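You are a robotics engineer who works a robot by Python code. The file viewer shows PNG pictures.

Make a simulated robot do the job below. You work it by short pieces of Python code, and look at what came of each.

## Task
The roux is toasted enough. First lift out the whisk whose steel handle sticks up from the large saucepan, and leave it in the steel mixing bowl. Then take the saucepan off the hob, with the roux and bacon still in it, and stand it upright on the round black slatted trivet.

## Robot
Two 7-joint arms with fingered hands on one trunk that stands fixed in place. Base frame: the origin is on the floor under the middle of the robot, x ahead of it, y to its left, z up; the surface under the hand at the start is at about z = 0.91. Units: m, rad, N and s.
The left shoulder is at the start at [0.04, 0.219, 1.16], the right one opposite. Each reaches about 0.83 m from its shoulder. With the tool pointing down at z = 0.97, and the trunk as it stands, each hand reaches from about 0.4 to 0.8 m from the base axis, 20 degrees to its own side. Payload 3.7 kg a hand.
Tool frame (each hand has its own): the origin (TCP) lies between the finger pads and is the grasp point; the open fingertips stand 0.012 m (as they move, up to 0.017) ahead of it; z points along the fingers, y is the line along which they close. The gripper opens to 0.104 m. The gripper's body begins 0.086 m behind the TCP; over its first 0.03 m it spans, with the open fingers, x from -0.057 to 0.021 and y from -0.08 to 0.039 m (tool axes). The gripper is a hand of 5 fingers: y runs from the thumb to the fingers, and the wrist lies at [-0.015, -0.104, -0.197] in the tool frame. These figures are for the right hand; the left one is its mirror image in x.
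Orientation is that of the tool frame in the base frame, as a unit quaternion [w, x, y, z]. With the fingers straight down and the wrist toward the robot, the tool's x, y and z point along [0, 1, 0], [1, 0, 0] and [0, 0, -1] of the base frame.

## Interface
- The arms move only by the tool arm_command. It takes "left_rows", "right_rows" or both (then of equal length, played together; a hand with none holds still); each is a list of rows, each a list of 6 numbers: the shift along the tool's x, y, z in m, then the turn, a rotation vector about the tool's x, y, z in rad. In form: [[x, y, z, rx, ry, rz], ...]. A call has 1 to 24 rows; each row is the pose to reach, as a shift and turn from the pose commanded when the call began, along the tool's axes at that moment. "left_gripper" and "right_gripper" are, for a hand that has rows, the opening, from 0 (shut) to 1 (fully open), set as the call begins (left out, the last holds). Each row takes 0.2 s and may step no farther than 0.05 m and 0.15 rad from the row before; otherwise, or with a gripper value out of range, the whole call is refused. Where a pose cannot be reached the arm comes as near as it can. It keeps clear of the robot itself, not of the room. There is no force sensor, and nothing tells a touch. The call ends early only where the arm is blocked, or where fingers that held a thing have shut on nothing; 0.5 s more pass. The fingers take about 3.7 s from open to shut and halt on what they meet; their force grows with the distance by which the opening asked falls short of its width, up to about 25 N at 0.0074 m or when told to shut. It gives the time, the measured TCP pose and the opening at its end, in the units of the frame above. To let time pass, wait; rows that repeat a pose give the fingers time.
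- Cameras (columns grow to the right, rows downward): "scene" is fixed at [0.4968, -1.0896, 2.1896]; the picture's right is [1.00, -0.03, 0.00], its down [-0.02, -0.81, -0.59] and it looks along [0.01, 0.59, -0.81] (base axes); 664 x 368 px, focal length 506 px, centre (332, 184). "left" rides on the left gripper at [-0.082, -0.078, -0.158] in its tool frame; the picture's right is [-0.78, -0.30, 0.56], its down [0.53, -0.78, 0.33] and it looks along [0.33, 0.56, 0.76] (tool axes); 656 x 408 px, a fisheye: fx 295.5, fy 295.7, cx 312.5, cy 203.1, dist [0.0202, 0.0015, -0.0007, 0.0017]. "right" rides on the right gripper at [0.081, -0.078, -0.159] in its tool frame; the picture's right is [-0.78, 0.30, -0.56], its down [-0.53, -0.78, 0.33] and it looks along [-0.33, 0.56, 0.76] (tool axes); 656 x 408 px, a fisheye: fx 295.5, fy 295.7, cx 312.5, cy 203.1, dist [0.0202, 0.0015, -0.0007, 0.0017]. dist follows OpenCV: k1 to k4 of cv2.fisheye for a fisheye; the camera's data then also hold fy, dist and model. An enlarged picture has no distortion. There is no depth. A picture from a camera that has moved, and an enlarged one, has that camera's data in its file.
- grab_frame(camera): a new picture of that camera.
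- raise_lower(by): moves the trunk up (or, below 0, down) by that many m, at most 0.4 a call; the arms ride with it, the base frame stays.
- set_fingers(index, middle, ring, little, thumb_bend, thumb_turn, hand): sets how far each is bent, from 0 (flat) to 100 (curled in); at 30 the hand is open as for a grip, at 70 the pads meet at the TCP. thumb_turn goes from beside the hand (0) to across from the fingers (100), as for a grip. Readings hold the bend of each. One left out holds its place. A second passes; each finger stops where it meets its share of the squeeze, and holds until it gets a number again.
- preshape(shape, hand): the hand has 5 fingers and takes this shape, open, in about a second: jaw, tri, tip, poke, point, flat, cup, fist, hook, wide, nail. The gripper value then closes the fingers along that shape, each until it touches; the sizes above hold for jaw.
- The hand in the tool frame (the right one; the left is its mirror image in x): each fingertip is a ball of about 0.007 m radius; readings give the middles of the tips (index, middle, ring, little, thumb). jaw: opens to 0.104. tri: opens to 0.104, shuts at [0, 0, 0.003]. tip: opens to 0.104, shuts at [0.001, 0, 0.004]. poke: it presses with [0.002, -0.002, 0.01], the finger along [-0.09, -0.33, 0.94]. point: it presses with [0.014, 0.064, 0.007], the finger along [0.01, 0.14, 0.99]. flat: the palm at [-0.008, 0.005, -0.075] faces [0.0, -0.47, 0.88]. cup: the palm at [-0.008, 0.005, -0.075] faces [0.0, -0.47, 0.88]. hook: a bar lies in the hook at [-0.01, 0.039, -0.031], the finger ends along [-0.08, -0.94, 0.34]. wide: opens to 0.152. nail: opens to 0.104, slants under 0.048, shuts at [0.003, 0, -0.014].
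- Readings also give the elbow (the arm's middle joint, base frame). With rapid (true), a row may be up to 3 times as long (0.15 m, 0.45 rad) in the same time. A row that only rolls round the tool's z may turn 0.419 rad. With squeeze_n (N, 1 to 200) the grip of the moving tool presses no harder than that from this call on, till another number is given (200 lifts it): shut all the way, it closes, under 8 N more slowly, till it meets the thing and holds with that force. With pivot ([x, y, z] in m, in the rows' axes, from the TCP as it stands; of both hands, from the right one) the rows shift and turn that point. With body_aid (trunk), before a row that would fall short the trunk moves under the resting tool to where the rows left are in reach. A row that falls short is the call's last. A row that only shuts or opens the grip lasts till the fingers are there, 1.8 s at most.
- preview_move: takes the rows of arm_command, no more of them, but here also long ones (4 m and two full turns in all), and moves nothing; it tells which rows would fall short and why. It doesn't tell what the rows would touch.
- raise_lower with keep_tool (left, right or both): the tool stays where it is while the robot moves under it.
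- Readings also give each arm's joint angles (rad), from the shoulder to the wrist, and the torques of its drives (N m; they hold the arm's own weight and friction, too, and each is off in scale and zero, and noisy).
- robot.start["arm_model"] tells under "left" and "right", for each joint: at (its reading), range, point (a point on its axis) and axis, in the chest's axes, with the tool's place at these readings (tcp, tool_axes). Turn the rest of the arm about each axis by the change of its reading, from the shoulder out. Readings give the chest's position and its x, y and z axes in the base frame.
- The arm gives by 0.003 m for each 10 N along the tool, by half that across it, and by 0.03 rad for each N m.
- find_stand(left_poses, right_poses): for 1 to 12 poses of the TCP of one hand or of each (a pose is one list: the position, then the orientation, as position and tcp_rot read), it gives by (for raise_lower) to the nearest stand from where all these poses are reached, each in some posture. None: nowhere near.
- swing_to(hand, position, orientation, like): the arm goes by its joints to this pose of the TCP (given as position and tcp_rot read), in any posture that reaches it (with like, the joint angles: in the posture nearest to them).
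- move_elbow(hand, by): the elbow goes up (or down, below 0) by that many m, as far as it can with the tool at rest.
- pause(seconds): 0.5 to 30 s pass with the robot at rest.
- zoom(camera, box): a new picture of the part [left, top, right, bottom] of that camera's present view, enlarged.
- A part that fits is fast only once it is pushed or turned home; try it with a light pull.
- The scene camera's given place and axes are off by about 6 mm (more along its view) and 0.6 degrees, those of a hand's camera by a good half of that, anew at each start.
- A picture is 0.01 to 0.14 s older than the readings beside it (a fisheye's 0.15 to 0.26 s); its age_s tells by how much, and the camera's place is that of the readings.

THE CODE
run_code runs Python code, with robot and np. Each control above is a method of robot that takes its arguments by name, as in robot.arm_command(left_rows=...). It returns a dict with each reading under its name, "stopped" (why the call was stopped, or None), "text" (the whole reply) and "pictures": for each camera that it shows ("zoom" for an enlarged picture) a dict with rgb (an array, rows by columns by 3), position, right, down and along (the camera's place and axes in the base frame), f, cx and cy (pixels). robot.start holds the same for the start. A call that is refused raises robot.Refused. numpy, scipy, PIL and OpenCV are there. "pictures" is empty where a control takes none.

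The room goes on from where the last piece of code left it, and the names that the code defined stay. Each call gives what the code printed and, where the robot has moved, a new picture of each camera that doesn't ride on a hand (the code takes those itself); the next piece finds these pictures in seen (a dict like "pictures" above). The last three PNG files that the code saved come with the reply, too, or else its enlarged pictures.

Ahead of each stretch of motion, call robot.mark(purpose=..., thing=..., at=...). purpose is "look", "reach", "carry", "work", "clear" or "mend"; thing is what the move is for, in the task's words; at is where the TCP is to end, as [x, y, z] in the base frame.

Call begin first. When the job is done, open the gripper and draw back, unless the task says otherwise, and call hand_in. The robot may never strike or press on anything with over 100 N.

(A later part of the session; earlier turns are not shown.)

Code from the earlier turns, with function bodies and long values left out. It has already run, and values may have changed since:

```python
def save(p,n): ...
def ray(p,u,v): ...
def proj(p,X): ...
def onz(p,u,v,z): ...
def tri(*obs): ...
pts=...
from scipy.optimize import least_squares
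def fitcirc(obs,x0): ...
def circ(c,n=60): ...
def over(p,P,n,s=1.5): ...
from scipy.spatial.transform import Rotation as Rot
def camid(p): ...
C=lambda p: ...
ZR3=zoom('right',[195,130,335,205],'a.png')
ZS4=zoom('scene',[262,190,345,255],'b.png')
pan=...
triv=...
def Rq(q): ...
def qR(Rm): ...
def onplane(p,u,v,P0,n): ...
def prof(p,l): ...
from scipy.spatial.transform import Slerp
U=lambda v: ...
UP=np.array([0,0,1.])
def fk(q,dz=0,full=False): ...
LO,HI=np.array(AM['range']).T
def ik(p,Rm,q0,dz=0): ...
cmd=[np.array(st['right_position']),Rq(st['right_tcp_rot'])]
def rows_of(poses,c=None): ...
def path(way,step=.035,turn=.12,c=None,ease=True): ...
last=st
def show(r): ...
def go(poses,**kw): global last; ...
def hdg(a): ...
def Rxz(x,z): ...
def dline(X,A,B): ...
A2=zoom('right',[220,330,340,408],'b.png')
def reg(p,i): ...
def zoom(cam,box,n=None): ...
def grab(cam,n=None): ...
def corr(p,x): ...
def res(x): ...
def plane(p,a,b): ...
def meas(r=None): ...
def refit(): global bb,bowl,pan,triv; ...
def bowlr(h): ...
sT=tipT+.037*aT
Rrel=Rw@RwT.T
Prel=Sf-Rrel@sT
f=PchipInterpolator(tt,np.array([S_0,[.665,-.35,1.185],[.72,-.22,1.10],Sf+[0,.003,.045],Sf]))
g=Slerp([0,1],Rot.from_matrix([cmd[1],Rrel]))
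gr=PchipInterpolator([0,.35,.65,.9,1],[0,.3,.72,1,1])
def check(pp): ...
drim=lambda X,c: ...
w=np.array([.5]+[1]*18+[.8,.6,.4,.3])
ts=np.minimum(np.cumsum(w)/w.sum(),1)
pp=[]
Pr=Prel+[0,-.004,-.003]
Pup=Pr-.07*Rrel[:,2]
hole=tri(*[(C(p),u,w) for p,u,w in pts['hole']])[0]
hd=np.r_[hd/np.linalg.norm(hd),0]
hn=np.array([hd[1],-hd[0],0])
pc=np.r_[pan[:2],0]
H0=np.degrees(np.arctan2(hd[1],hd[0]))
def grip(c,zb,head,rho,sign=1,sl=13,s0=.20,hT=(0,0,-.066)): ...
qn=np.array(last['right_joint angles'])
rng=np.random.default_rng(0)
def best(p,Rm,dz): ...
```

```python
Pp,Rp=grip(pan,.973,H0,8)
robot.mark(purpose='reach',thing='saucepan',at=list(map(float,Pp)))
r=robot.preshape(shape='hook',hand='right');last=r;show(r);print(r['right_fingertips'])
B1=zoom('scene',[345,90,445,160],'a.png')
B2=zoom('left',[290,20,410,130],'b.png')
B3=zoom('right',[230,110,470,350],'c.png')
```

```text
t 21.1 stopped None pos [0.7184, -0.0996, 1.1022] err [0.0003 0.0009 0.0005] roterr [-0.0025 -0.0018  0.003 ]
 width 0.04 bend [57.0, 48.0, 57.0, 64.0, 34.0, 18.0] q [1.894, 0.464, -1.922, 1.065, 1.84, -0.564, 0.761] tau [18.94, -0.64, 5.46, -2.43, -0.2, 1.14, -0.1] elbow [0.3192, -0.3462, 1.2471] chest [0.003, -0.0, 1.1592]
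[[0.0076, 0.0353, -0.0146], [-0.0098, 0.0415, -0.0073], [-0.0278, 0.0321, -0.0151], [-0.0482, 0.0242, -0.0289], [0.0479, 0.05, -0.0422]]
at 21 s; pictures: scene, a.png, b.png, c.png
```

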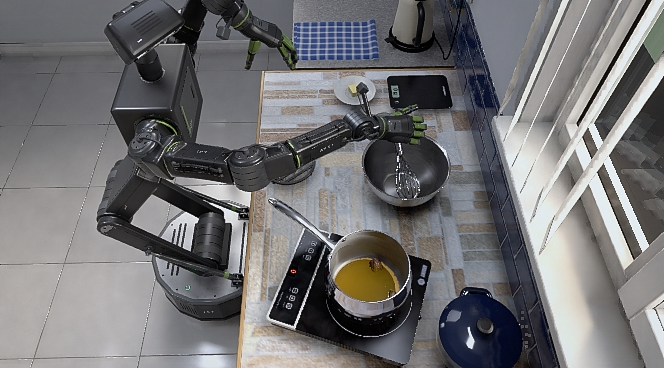

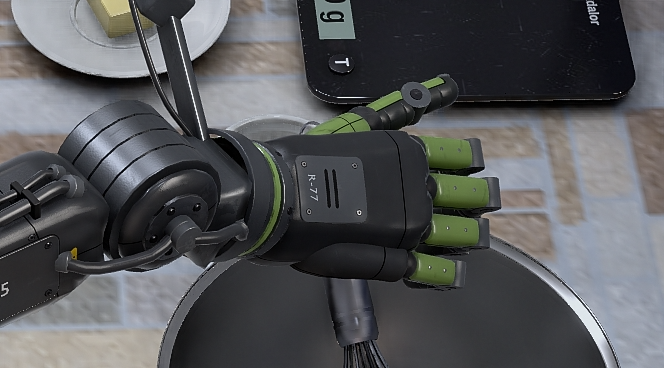

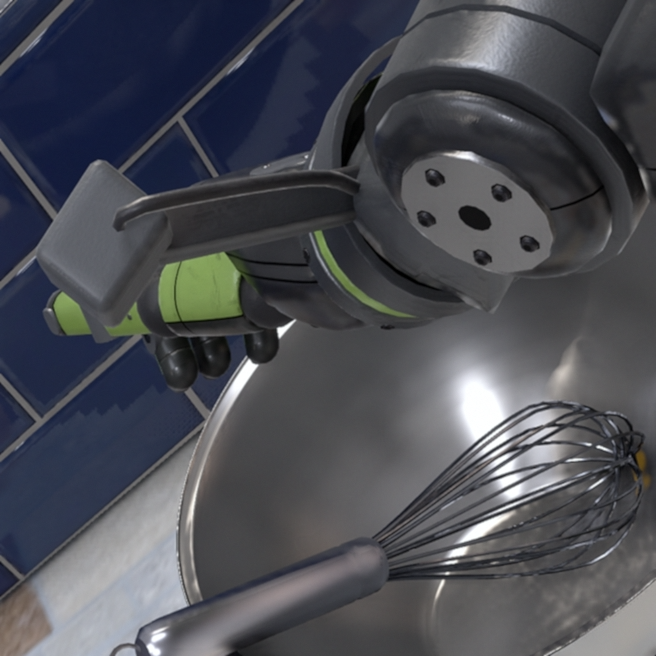

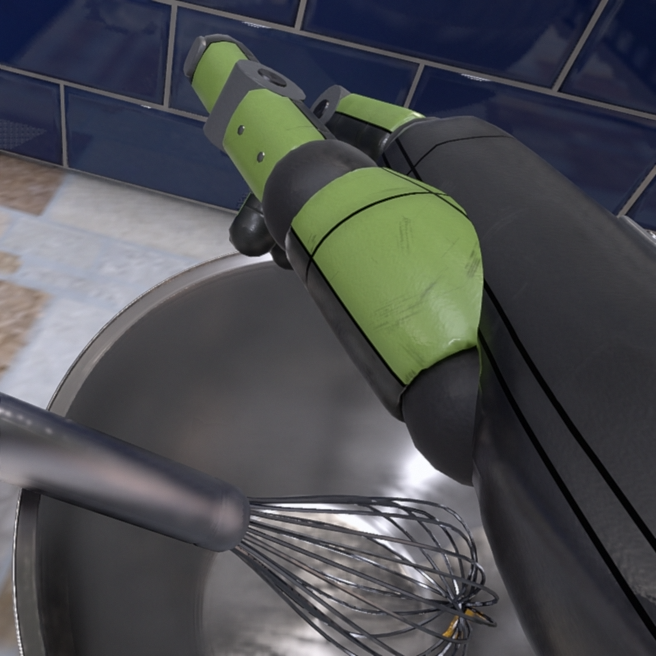

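```python
Pm,Rm_=meas();T=lambda X:Rm_.T@(X-Pm)
for n,ob in {'thmcp':[(B3,318,198),(B1,376,117)],'thip':[(B3,256,112),(B1,415,101)],'thegg':[(B3,385,272),(B2,215,290)],'ipip':[(B3,327,105),(B1,477,142)]}.items():
    X,e=tri(*[(C(p),u_,v) for p,u_,v in ob]);print(n,T(X),e, 'm/px',((X-B3['position'])@B3['along'])/B3['f'])
HS=np.array([.112,.13,.148,.164,.19,.215,.24,.27,.30]);HZ=np.array([1.0957,1.1018,1.1088,1.1145,1.1228,1.130,1.1345,1.137,1.136])
def hpt(s): return pc+hd*s+UP*np.interp(s,HS,HZ)
def gripB(aT,bT,s_a,rho):
    aT,bT=np.array(aT),np.array(bT);L=np.linalg.norm(bT-aT)
    A=hpt(s_a);B=hpt(s_a+L*.96)
    Ft=Rxz(bT-aT,np.array([0,-np.sin(np.radians(rho)),np.cos(np.radians(rho))]));Fw=Rxz(B-A,-UP)
    Rm=Fw@Ft.T;return A-Rm@aT,Rm
def placed(P,Rm,head,c=None,dz=-.042):
    c=triv if c is None else c
    Z=Rot.from_rotvec(UP*np.radians(head-H0)).as_matrix()
    return np.r_[c[:2],dz]+Z@(P-pc),Z@Rm
Pp,Rp=gripB([-.048,.005,-.064],[.033,.010,-.048],.155,16);print(Pp,Rp)
for s_ in(.1,.13,.155,.175,.195,.215,.235,.26,.3):print(s_,Rp.T@(hpt(s_)-Pp))
print('pick',best(Pp,Rp,0))
for hh in(90,215,225,235,245):print(hh,best(*placed(Pp,Rp,hh),0))
```

```text
thmcp [ 0.0307  0.011  -0.0714] [0.003659983010593569, 0.0036599830105935667] m/px 0.00019570271857321885
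thip [ 0.0415  0.0337 -0.0563] [0.0015143328467545002, 0.0015143328467546312] m/px 0.0002256645910761392
thegg [ 0.0136 -0.0021 -0.0759] [0.000822171262749108, 0.0008221712627490442] m/px 0.00018853327158518322
ipip [ 0.0182  0.0642 -0.046 ] [0.0009590371879826163, 0.0009590371879826068] m/px 0.0002732240776787835
[ 0.4197 -0.3987  1.0755] [[-0.7954  0.573  -0.1978]
 [ 0.4316  0.7644  0.479 ]
 [ 0.4256  0.2956 -0.8552]]
0.1 [-0.104   0.0015 -0.0749]
0.13 [-0.0745  0.0027 -0.0669]
0.155 [-0.048  0.005 -0.064]
0.175 [-0.0272  0.0066 -0.0609]
0.195 [-0.0066  0.008  -0.0575]
0.215 [ 0.0138  0.0093 -0.0536]
0.235 [ 0.0333  0.01   -0.0479]
0.26 [ 0.0569  0.0103 -0.0391]
0.3 [ 0.0927  0.0094 -0.0213]
pick (np.float64(0.38), array([ 1.18,  1.32, -0.88,  1.24,  2.41, -1.63, -0.79]), array([ 0.13, -0.52,  1.14]), array([ 0.41, -0.58,  1.21]))
90 (np.float64(0.4), array([ 1.75,  0.03, -1.67,  2.11,  0.64, -1.56,  2.28]), array([ 0.35, -0.21,  1.21]), array([0.23, 0.06, 1.17]))
215 (np.float64(0.34), array([ 1.73,  1.16, -1.74,  2.18, -0.49,  1.55,  2.04]), array([ 0.18, -0.5 ,  1.18]), array([ 0.36, -0.26,  1.17]))
225 (np.float64(0.24), array([ 1.66,  1.09, -1.65,  2.05,  2.63, -1.76, -1.2 ]), array([ 0.2 , -0.49,  1.17]), array([ 0.39, -0.27,  1.16]))
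235 (np.float64(0.16), array([ 1.98,  0.95, -2.08,  1.91, -0.48,  1.85,  1.63]), array([ 0.23, -0.47,  1.23]), array([ 0.42, -0.26,  1.17]))
245 (np.float64(0.06), array([ 2.07,  0.8 , -2.25,  1.78, -0.52,  1.95,  1.37]), array([ 0.25, -0.44,  1.26]), array([ 0.45, -0.25,  1.17]))
at 21 s; pictures: none, as the robot has not moved
```

```python
Ppre=Pp+UP*.05+hn*.01
g=Slerp([0,1],Rot.from_matrix([cmd[1],Rp]))
pp=path([(np.array([.65,-.17,1.15]),g(.25).as_matrix()),(np.array([.50,-.31,1.16]),g(.8).as_matrix()),(Ppre,Rp)],step=.038);check(pp)
ft=np.array(last['right_fingertips'])
print(min(min(dline(p+Rm@t,hpt(.1),hpt(.22)),dline(p+Rm@t,hpt(.22),hpt(.3))) for p,Rm in pp for t in ft))
pv=robot.preview_move(right_rows=rows_of(pp))['text'];print(pv)
if 'every row' in pv:
    robot.mark(purpose='reach',thing='saucepan',at=list(map(float,Pp)))
    r=go(pp)
    B1=zoom('scene',[250,175,420,315],'a.png')
    B2=zoom('left',[560,40,656,170],'b.png')
    B3=grab('right');over(C(B3),[hpt(s_) for s_ in np.linspace(.1,.3,21)]+circ(pan),'c.png',2)
```

```text
max step 0.0372738327249283 0.09109463144295643
0.042839966661519444
every row is in reach
right fingertips at the last pose, as now bent (base frame): [[0.442, -0.366, 1.154], [0.458, -0.367, 1.142], [0.469, -0.384, 1.138], [0.483, -0.405, 1.139], [0.424, -0.35, 1.198]]
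t 24.2 stopped None pos [0.4252, -0.3897, 1.1278] err [-0.0003  0.0009  0.0023] roterr [ 0.0007 -0.0052 -0.0038]
 width 0.0399 bend [59.0, 53.0, 58.0, 67.0, 34.0, 14.0] q [1.723, 1.318, -1.417, 1.234, 2.531, -1.609, -0.738] tau [10.53, -2.65, 5.34, 0.03, 0.77, 0.3, -0.03] elbow [0.1372, -0.5202, 1.1797] chest [0.0022, -0.0023, 1.1591]
at 24 s; pictures: scene, a.png, b.png, c.png
```

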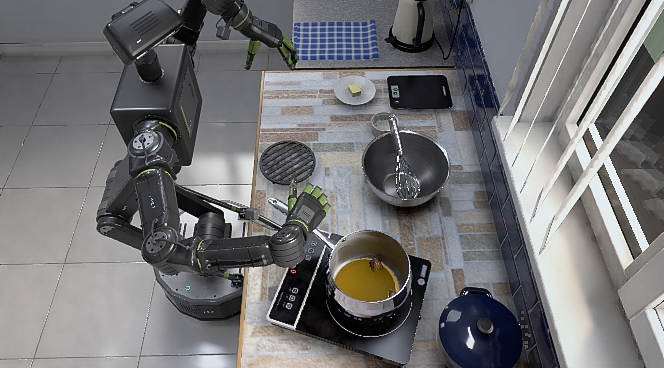

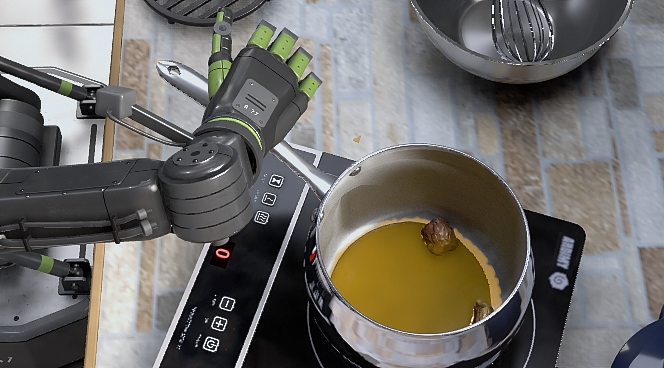

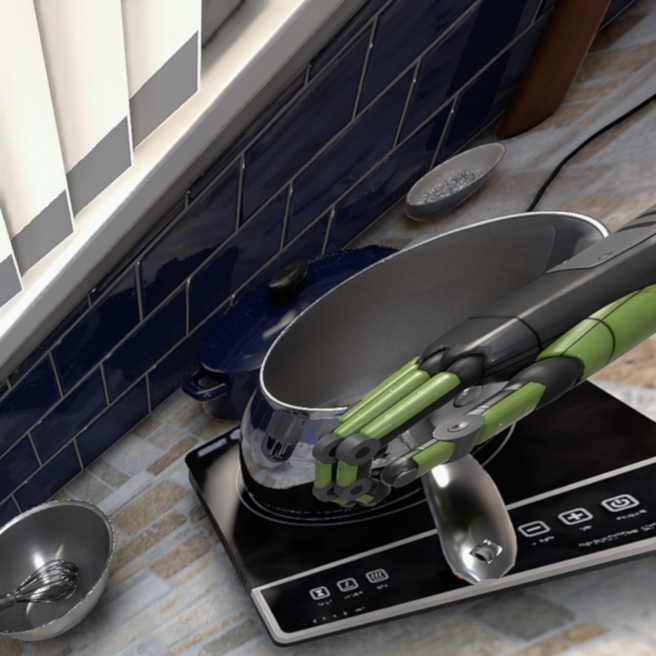

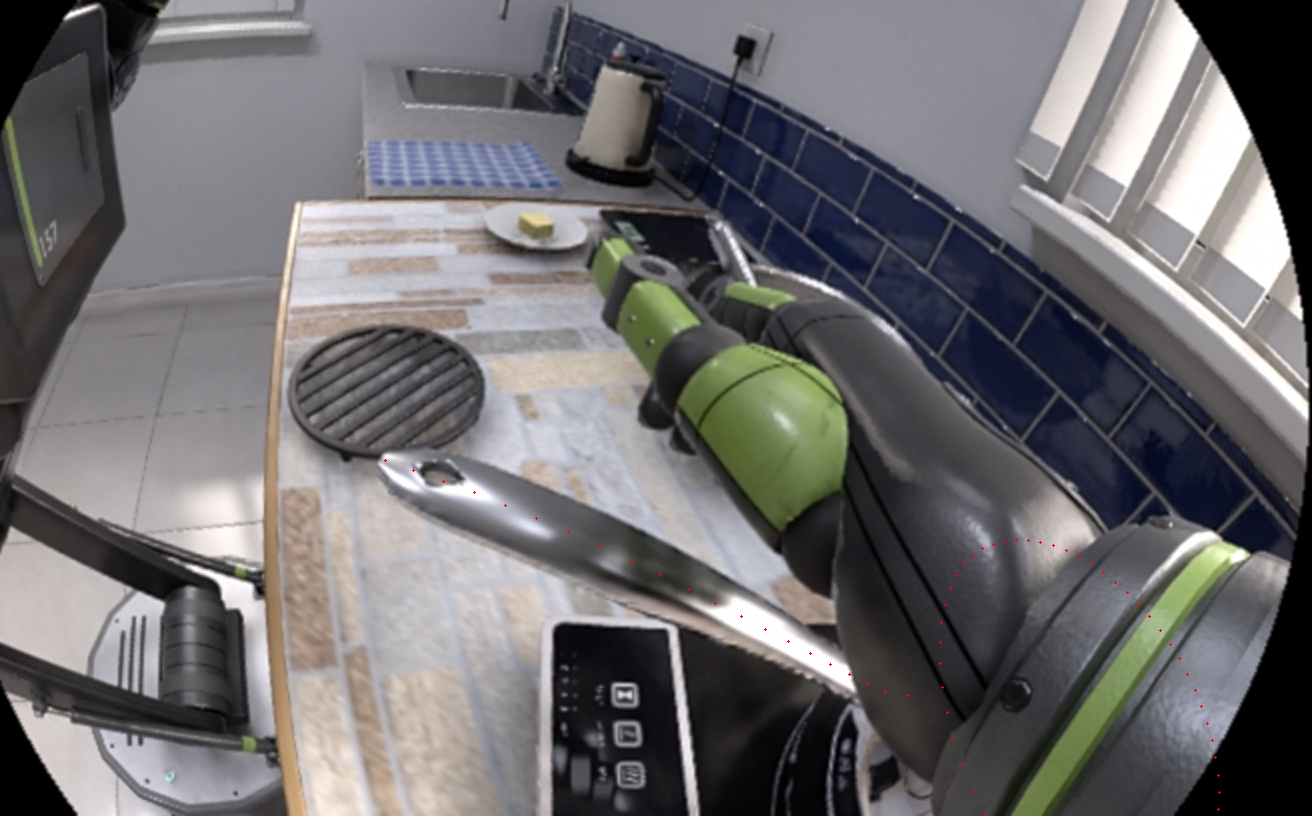

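```python
RP=B3;LP=B2;SP=B1
Pm,Rm_=meas()
TV=zoom('right',[135,150,255,250],'a.png')
TH=zoom('right',[230,110,470,350],'b.png')
over(C(TV),circ(triv,100),'c.png',1.5)
print(last['right_fingertips'])
for n,ob in {'thmcp':[(RP,348,184),(LP,548,381),(SP,218,58)],'thip':[(RP,321,147),(LP,457,428),(SP,222,28)]}.items():
    X,e=tri(*[(C(p),u_,v) for p,u_,v in ob]);print(n,T(X),e)
for n,(u_,v),x in [('mcp',(470,367),.016),('pip',(358,451),.019),('dip',(358,492),.016),('egg',(610,335),.022)]:
    X=onplane(C(LP),u_,v,Pm+Rm_[:,0]*x,Rm_[:,0]);print(n,T(X))
prof(RP,[((250,234),(240,272)),((300,253),(288,290)),((350,280),(338,308)),((400,311),(390,332))])
```

```text
[[0.008, 0.0329, -0.0162], [-0.0101, 0.0371, -0.0104], [-0.0286, 0.0313, -0.016], [-0.0465, 0.0213, -0.03], [0.0492, 0.0487, -0.0405]]
thmcp [ 0.0324  0.0059 -0.0704] [0.003024133658443158, 0.0022730811646299574, 0.0033225314585891472]
thip [ 0.0438  0.0331 -0.0543] [0.0035755939657929553, 0.0011423985260452143, 0.0037493100918459866]
mcp [ 0.016   0.0298 -0.0778]
pip [ 0.019   0.0595 -0.0425]
dip [ 0.016   0.0449 -0.0164]
egg [ 0.022  -0.0122 -0.083 ]
s 0.264 z 1.1331  w 0.0235 view elev in section 48.0
s 0.233 z 1.1320  w 0.0231 view elev in section 49.0
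s 0.200 z 1.1259  w 0.0187 view elev in section 51.0
s 0.159 z 1.1119  w 0.0156 view elev in section 54.0
at 24 s; pictures: a.png, b.png, c.png
```

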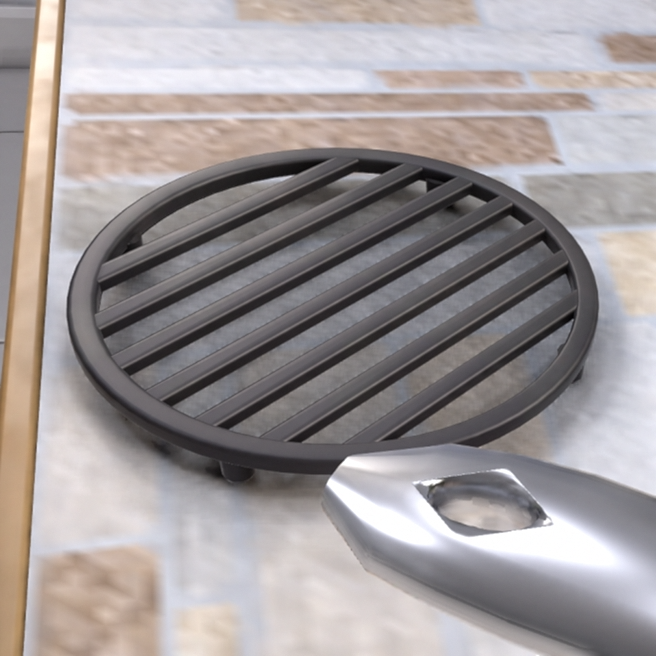

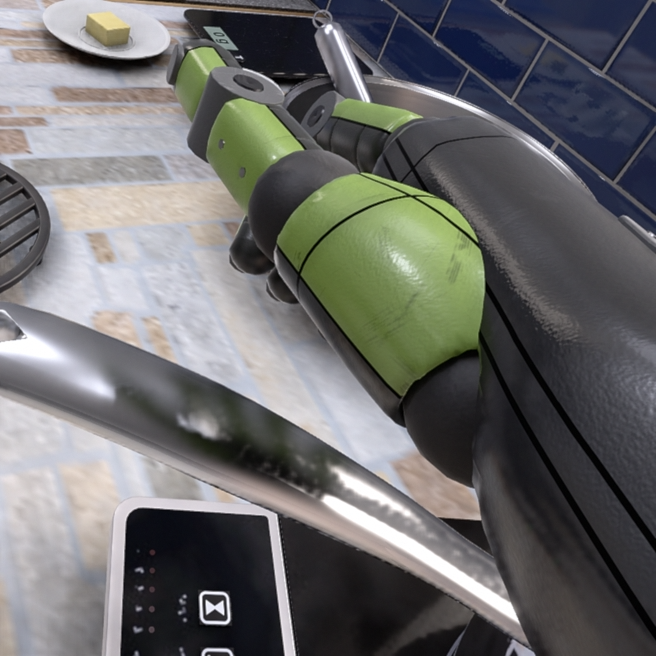

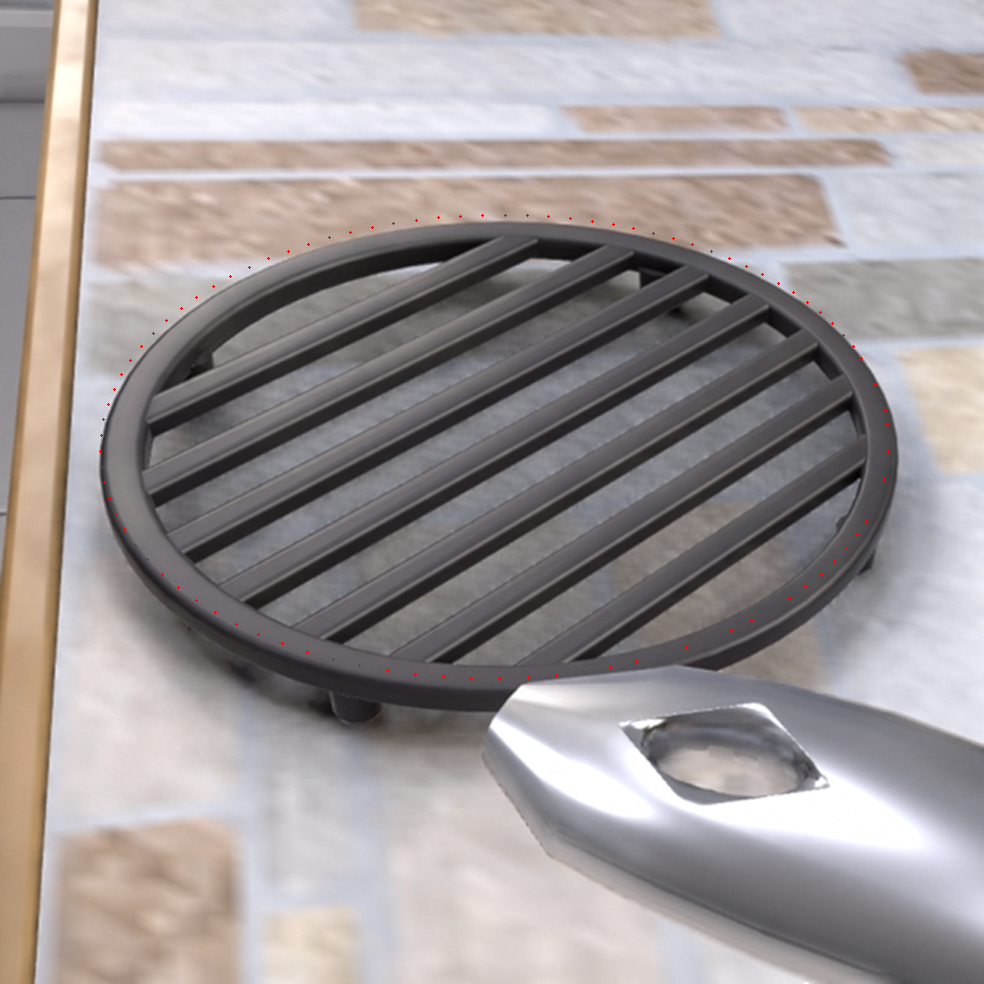

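```python
Pq=Pp+UP*.002
robot.mark(purpose='reach',thing='saucepan',at=list(map(float,Pq)))
r=go(path([(Pq+UP*.015+hn*.006,Rp),(Pq,Rp)],step=.016))
tau0=np.array(r['right_joint torques'])
zoom('right',[230,110,470,350],'a.png')
r=go([(Pq,Rp)],right_gripper=0.0,squeeze_n=200);print(r['right_fingertips'])
B2=zoom('left',[560,40,656,170],'b.png')
B3=zoom('right',[230,110,470,350],'c.png')
```

```text
t 25.7 stopped None pos [0.4195, -0.3981, 1.0787] err [-0.0002  0.0006  0.0012] roterr [-0.0018  0.0003 -0.0047]
 width 0.0399 bend [59.0, 53.0, 58.0, 67.0, 34.0, 14.0] q [1.607, 1.367, -1.435, 1.269, 2.552, -1.552, -0.852] tau [9.31, -1.45, 5.78, 0.07, 0.83, 0.3, -0.14] elbow [0.1238, -0.5248, 1.1654] chest [0.0022, -0.0023, 1.1591]
t 28.6 stopped None pos [0.4196, -0.3977, 1.0789] err [-0.0001  0.001   0.0014] roterr [ 0.0012  0.0035 -0.0042]
 width 0.0021 bend [94.0, 97.0, 96.0, 94.0, 78.0, 13.0] q [1.606, 1.367, -1.433, 1.265, 2.555, -1.553, -0.852] tau [11.31, -1.37, 7.49, -0.18, 1.56, 0.61, -0.11] elbow [0.1238, -0.5248, 1.1654] chest [0.0026, -0.0026, 1.1591]
[[0.0068, 0.001, -0.0498], [-0.0101, 0.0017, -0.0543], [-0.027, -0.0004, -0.0575], [-0.0446, -0.0021, -0.0598], [0.043, 0.052, -0.0424]]
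at 29 s; pictures: scene, a.png, b.png, c.png
```

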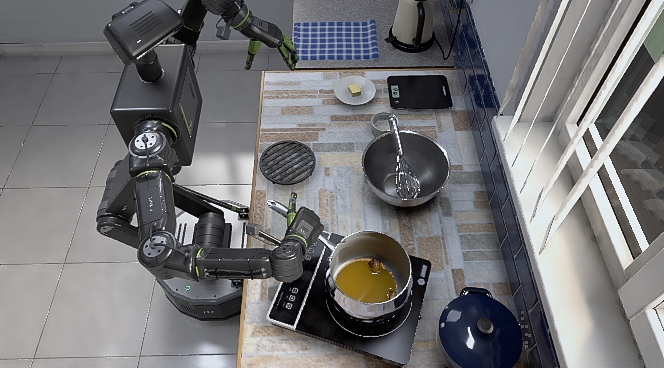

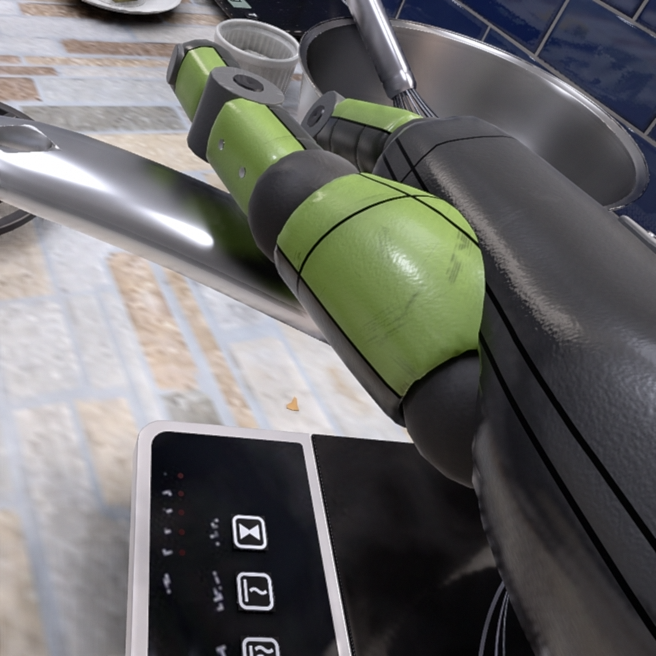

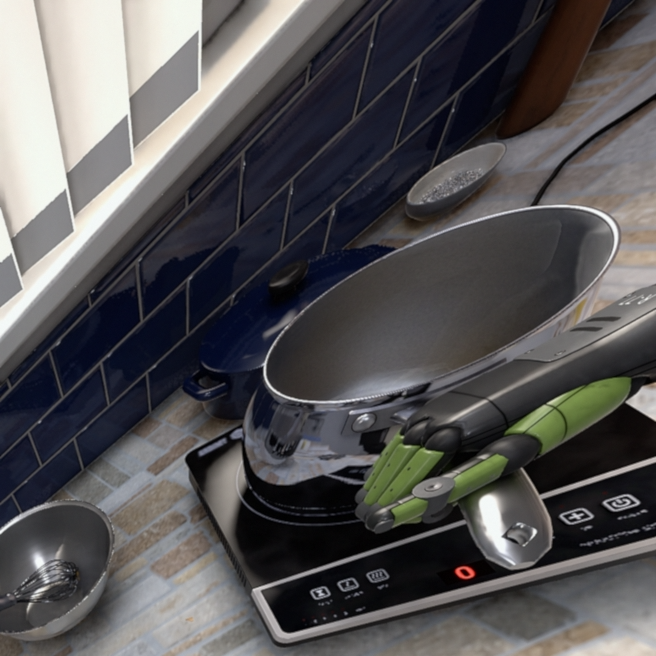

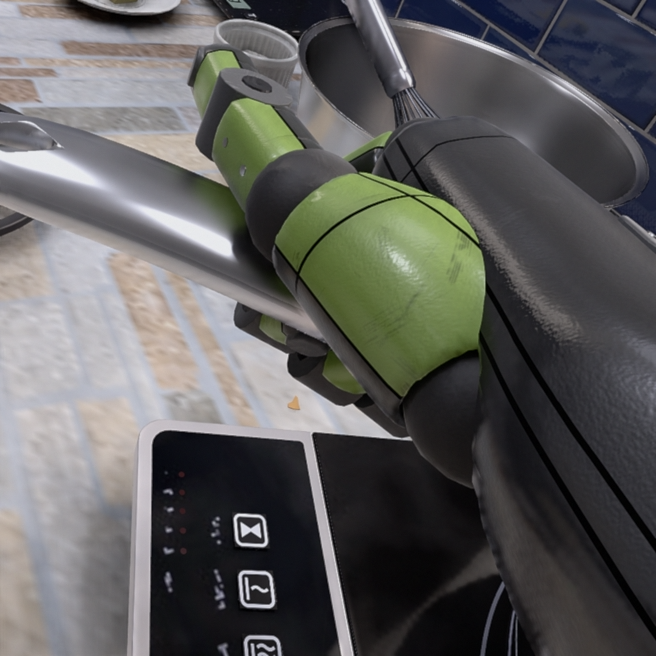

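```python
B1=zoom('scene',[250,175,420,325],'a.png')
B4=zoom('right',[190,110,400,320],'b.png')
Pm,Rm_=meas()
print('hole before',T(hole))
X,e=tri((C(B2),517,532),(C(B3),20,132));print('hole now',X,T(X),e)
over(C(B1),circ(pan,100)+[hole,X],'c.png',2)
```

```text
hole before [ 0.0785  0.0094 -0.0311]
hole now [ 0.3684 -0.3811  1.1478] [ 0.0774  0.0034 -0.0407] [0.0003392144836543992, 0.00033921448365439524]
at 29 s; pictures: a.png, b.png, c.png
```

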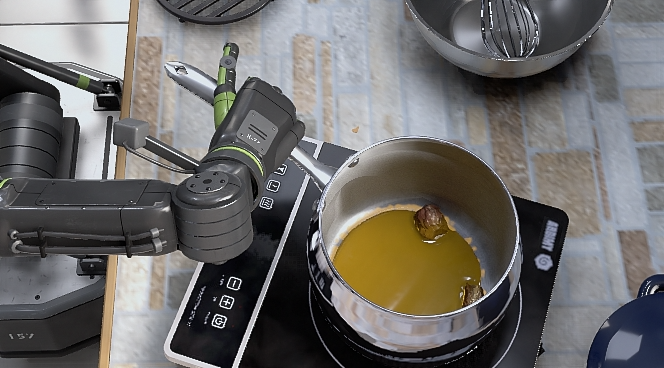

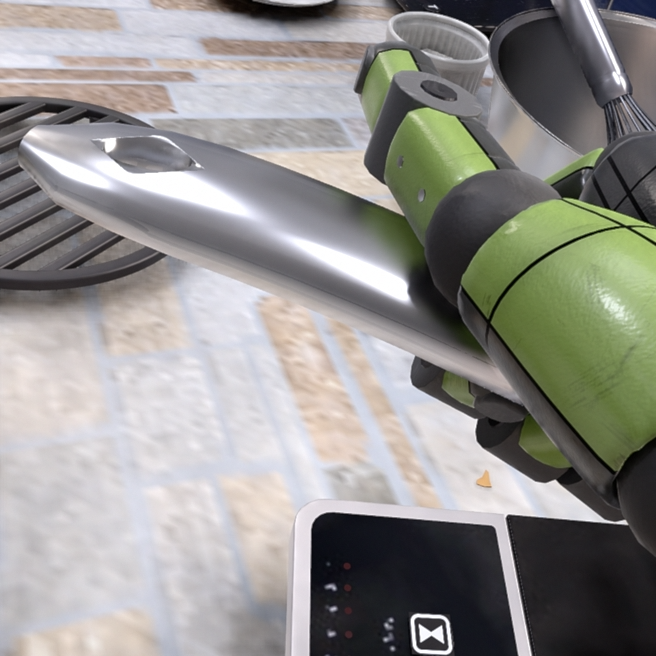

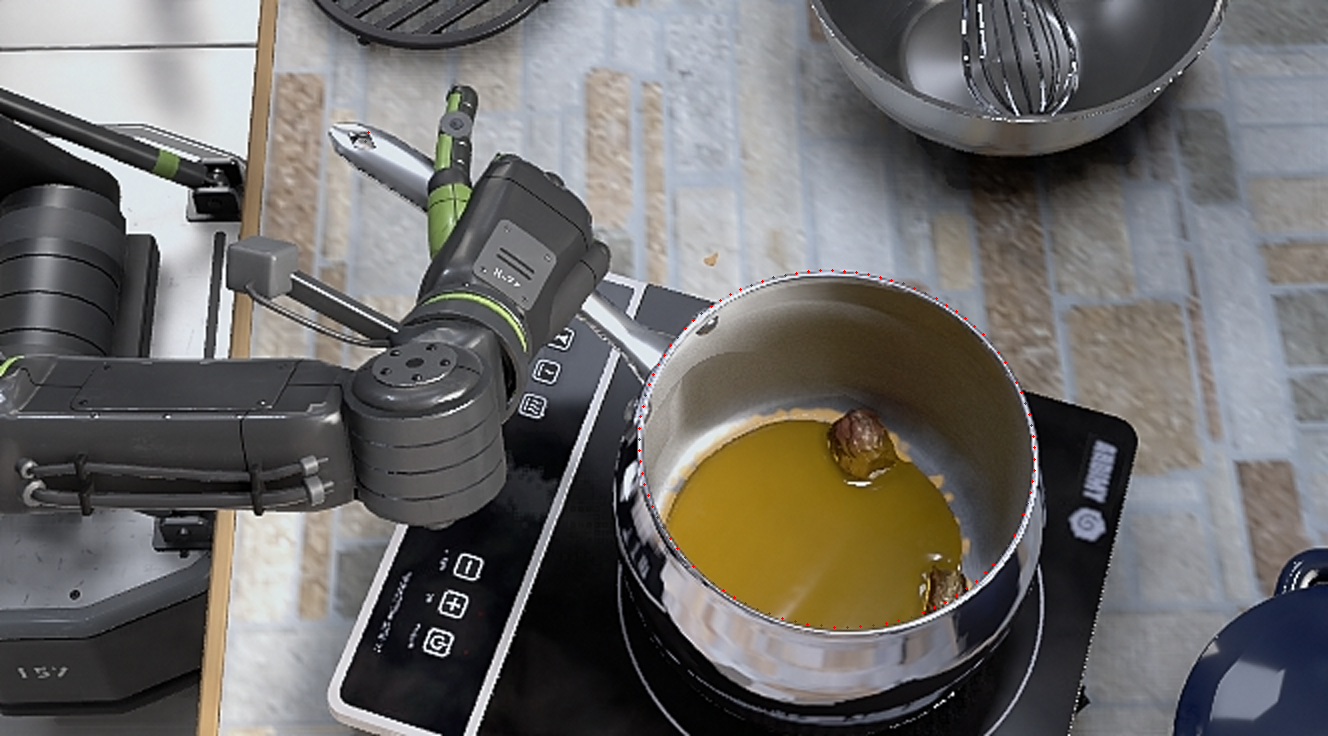

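```python
GT=np.array([-.01,.002,-.064])  # grip point in tool
def about(P,Rm,rv,pt,shift=(0,0,0)):
    Q=Rot.from_rotvec(rv).as_matrix();return pt+Q@(P-pt)+np.array(shift),Q@Rm
G=Pq+Rp@GT
ax=np.cross(-hd,UP)  # positive raises the pan end
P1,R1_=about(Pq,Rp,ax*np.radians(3.5),G,(0,0,.018))
Pend,Rend=placed(Pq,Rp,100)
robot.mark(purpose='carry',thing='saucepan',at=list(map(float,Pend)))
r=go(path([(P1,R1_)],step=.005,turn=.02));print(r['right_fingertips'])
B1=zoom('scene',[250,175,420,325],'a.png')
B4=zoom('right',[190,110,400,320],'b.png')
B2=zoom('left',[560,40,656,170],'c.png')
```

```text
t 30.4 stopped None pos [0.4229, -0.3996, 1.0942] err [0.0007 0.001  0.0009] roterr [0.0367 0.0406 0.0039]
 width 0.0014 bend [95.0, 98.0, 97.0, 94.0, 75.0, 11.0] q [1.63, 1.354, -1.408, 1.251, 2.543, -1.58, -0.829] tau [15.76, -1.69, 10.29, 0.17, 1.74, 1.02, -1.1] elbow [0.1268, -0.5251, 1.1657] chest [0.0028, -0.0042, 1.1597]
[[0.0066, 0.0002, -0.0526], [-0.0105, -0.0009, -0.0546], [-0.027, -0.0021, -0.058], [-0.0438, -0.0026, -0.0598], [0.0476, 0.0504, -0.043]]
at 31 s; pictures: scene, a.png, b.png, c.png
```

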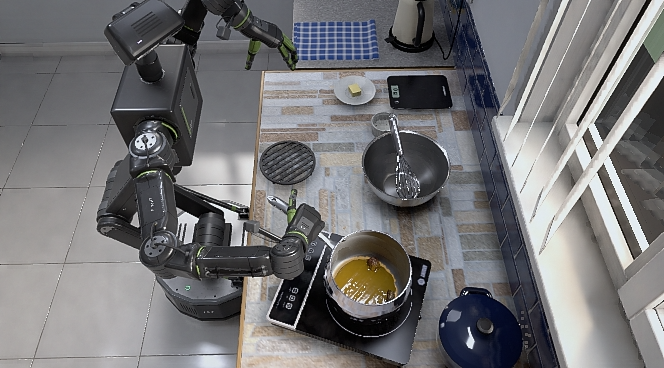

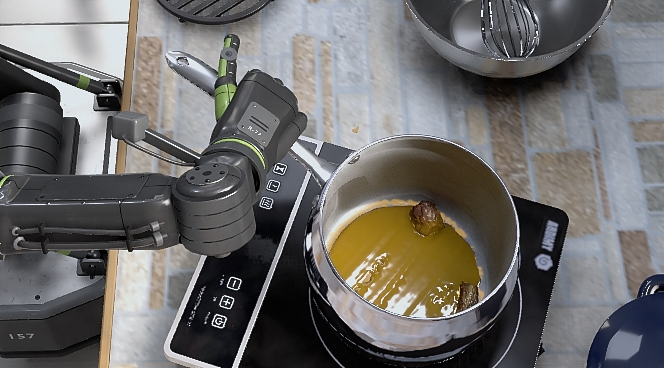

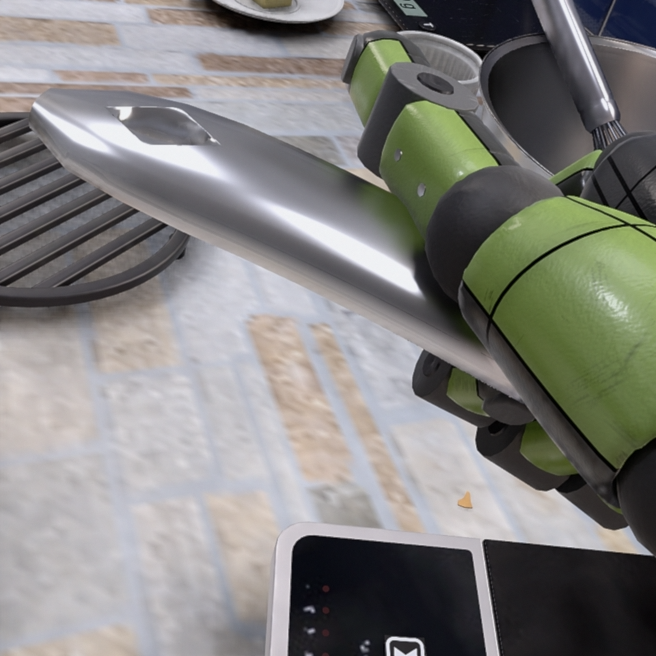

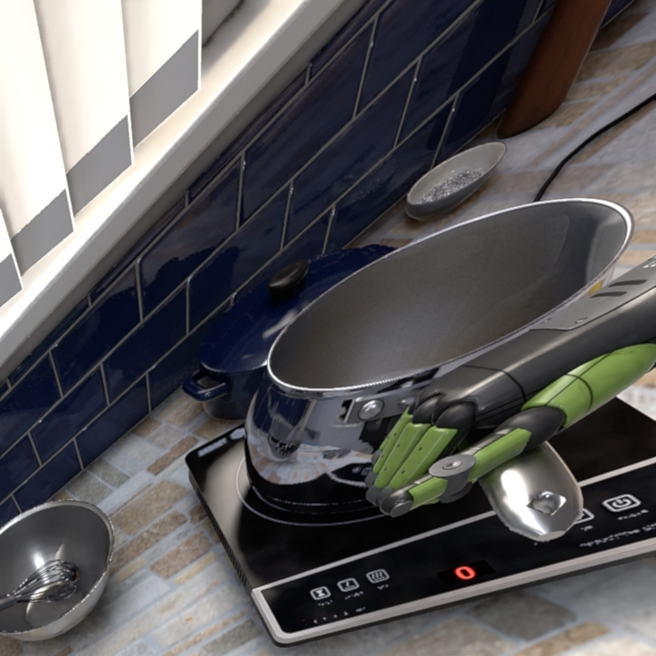

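```python
from scipy.ndimage import map_coordinates, gaussian_filter
ZB=.9727
PO=np.r_[pan[:2],ZB]
RIM=np.array(circ(pan,73)[:-1])-PO;HOLE=hole-PO
BASE=np.array(circ([pan[0],pan[1],ZB,.088],37))-PO
def xf(x,L): return Rot.from_rotvec(x[3:]).apply(L)+x[:3]
def ridge(p,x,W):
    im=gaussian_filter(np.asarray(p['rgb']).astype(float).min(2),.7);h,w=im.shape
    uv=np.array([proj(p,X) for X in xf(x,RIM)]);t=np.roll(uv,-1,0)-np.roll(uv,1,0);n=np.c_[t[:,1],-t[:,0]];n/=np.linalg.norm(n,axis=1)[:,None]
    out=[];s=np.arange(-W,W+.1,.5)
    for a,b in zip(uv,n):
        if not(W+4<a[0]<w-W-4 and W+4<a[1]<h-W-4):continue
        f=lambda o:map_coordinates(im,[a[1]+(s+o)*b[1],a[0]+(s+o)*b[0]],order=1)
        sc=f(0)-np.maximum(f(-3.5),f(3.5));k=sc.argmax()
        if sc[k]>18:out.append(a+s[k]*b)
    return out
def fitpan(x,views,holes,man=(),Ws=(12,6,4)):
    views=[C(v) for v in views]
    hr=[ray(C(p),u_,v) for p,u_,v in holes]
    def solve(x,rays):
        O=np.array([r[0] for r in rays]);D=np.array([r[1] for r in rays])
        def res(x):
            c=xf(x,[0,0,pan[2]-ZB]);n=Rot.from_rotvec(x[3:]).apply(UP)
            P=O+D*(((c-O)@n)/(D@n))[:,None];rad=P-c;d=np.linalg.norm(rad,axis=1);rad/=d[:,None]
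            m=np.cross(np.cross(n,rad),D);m/=np.linalg.norm(m,axis=1)[:,None]
            r=list((d-pan[3])*np.abs((m*rad).sum(1)))
            H=xf(x,HOLE)
            for o,dd in hr:r+=list(np.cross(H-o,dd))*4
            return np.array(r)
        s=least_squares(res,x,loss='soft_l1',f_scale=.0007);return s.x,np.median(np.abs(s.fun))
    if man: x,e=solve(x,[ray(C(p),*uv) for p,l in man for uv in l])
    for W in Ws:
        x,e=solve(x,[ray(p,*uv) for p in views for uv in ridge(p,x,W)])
    n=Rot.from_rotvec(x[3:]).apply(UP);h=Rot.from_rotvec(x[3:]).apply(hd);h2=U([h[0],h[1],0]);b=xf(x,BASE)
    print('base',x[:3],'droop %.1f roll %.1f head %.1f'%(np.degrees(np.arcsin(-n@h2)),np.degrees(np.arcsin(n@[h2[1],-h2[0],0])),np.degrees(np.arctan2(h[1],h[0]))),'low %.4f high %.4f'%(b[:,2].min(),b[:,2].max()),'res',round(e,5))
    return x
x0=fitpan(np.r_[PO,0,0,0],[SP,LP],[(SP,172,69),(LP,485,552),(RP,220,236)])
Pm,Rm_=meas()
x1=fitpan(x0,[B1,B2],[(B1,181,61),(B2,545,503),(B4,163,125)],man=[(B1,[(410,135),(519,230),(420,319),(321,215)]),(B2,[(268,365),(320,390),(633,228),(575,200),(430,237)])])
print('hole T',T(xf(x1,HOLE)),'base T',T(x1[:3]))
for s_ in(.155,.175,.195,.215,.235):print(s_,T(xf(x1,hpt(s_)-PO)))
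over(C(B1),list(xf(x1,RIM))+list(xf(x1,BASE)),'a.png',2);over(C(B2),list(xf(x1,RIM))+list(xf(x1,BASE)),'b.png',1.5)
```

```text
base [ 0.5989 -0.5354  0.9719] droop -0.1 roll -0.6 head 144.0 low 0.9709 high 0.9728 res 0.00039
base [ 0.5939 -0.5351  0.9797] droop 4.0 roll -1.2 head 145.1 low 0.9732 high 0.9861 res 0.00059
hole T [ 0.0806  0.005  -0.0454] base T [-0.243  -0.0413  0.0003]
0.155 [-0.0496 -0.0029 -0.0657]
0.175 [-0.0286 -0.0011 -0.0642]
0.195 [-0.0078  0.0005 -0.0624]
0.215 [ 0.0128  0.002  -0.0601]
0.235 [ 0.0327  0.003  -0.0559]
at 31 s; pictures: a.png, b.png
```

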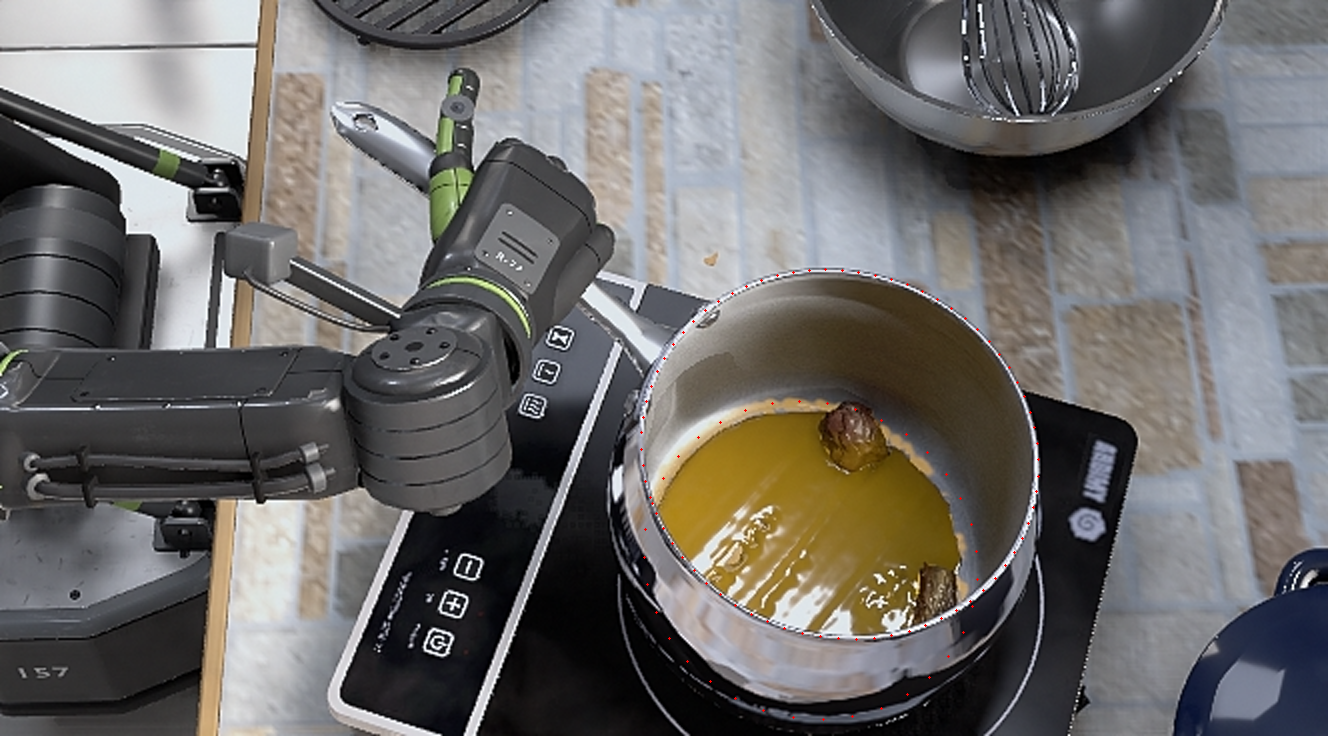

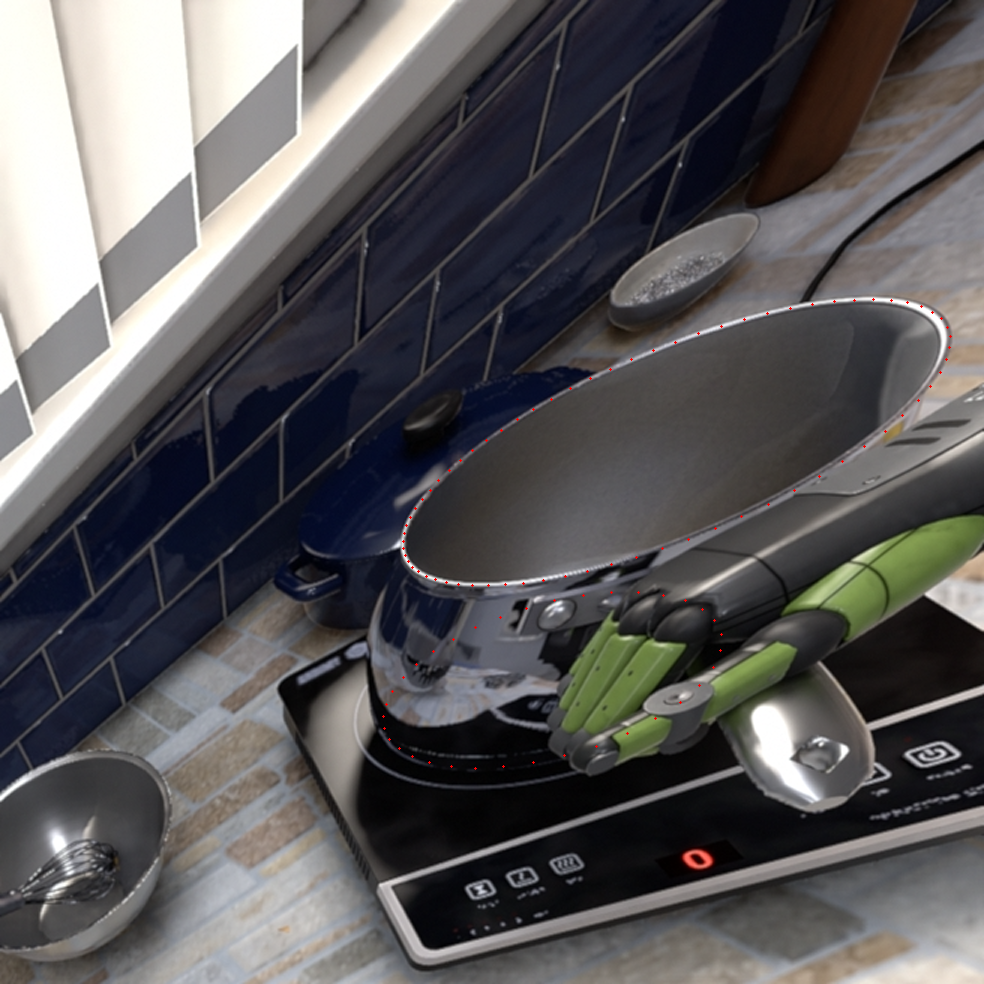

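```python
G=cmd[0]+cmd[1]@GT
P2,R2_=about(cmd[0],cmd[1],ax*np.radians(6),G,(0,0,.012))
r=go(path([(P2,R2_)],step=.006,turn=.025));print(r['right_fingertips'])
B1=zoom('scene',[250,175,420,325],'a.png')
B4=zoom('right',[190,110,400,320],'b.png')
B2=zoom('left',[560,40,656,170],'c.png')
```

```text
t 32.7 stopped None pos [0.4268, -0.4021, 1.1046] err [-0.0001  0.0018  0.0025] roterr [0.0181 0.0224 0.0024]
 width 0.0017 bend [95.0, 98.0, 96.0, 92.0, 75.0, 9.0] q [1.665, 1.377, -1.374, 1.309, 2.466, -1.543, -0.852] tau [17.05, -1.81, 12.21, 0.51, 1.33, 2.14, -1.87] elbow [0.1177, -0.5282, 1.1699] chest [0.003, -0.0044, 1.1597]
[[0.0066, 0.0002, -0.0526], [-0.0099, -0.0014, -0.0544], [-0.0269, -0.0027, -0.0555], [-0.043, -0.0039, -0.0579], [0.0469, 0.0521, -0.0454]]
at 33 s; pictures: scene, a.png, b.png, c.png
```

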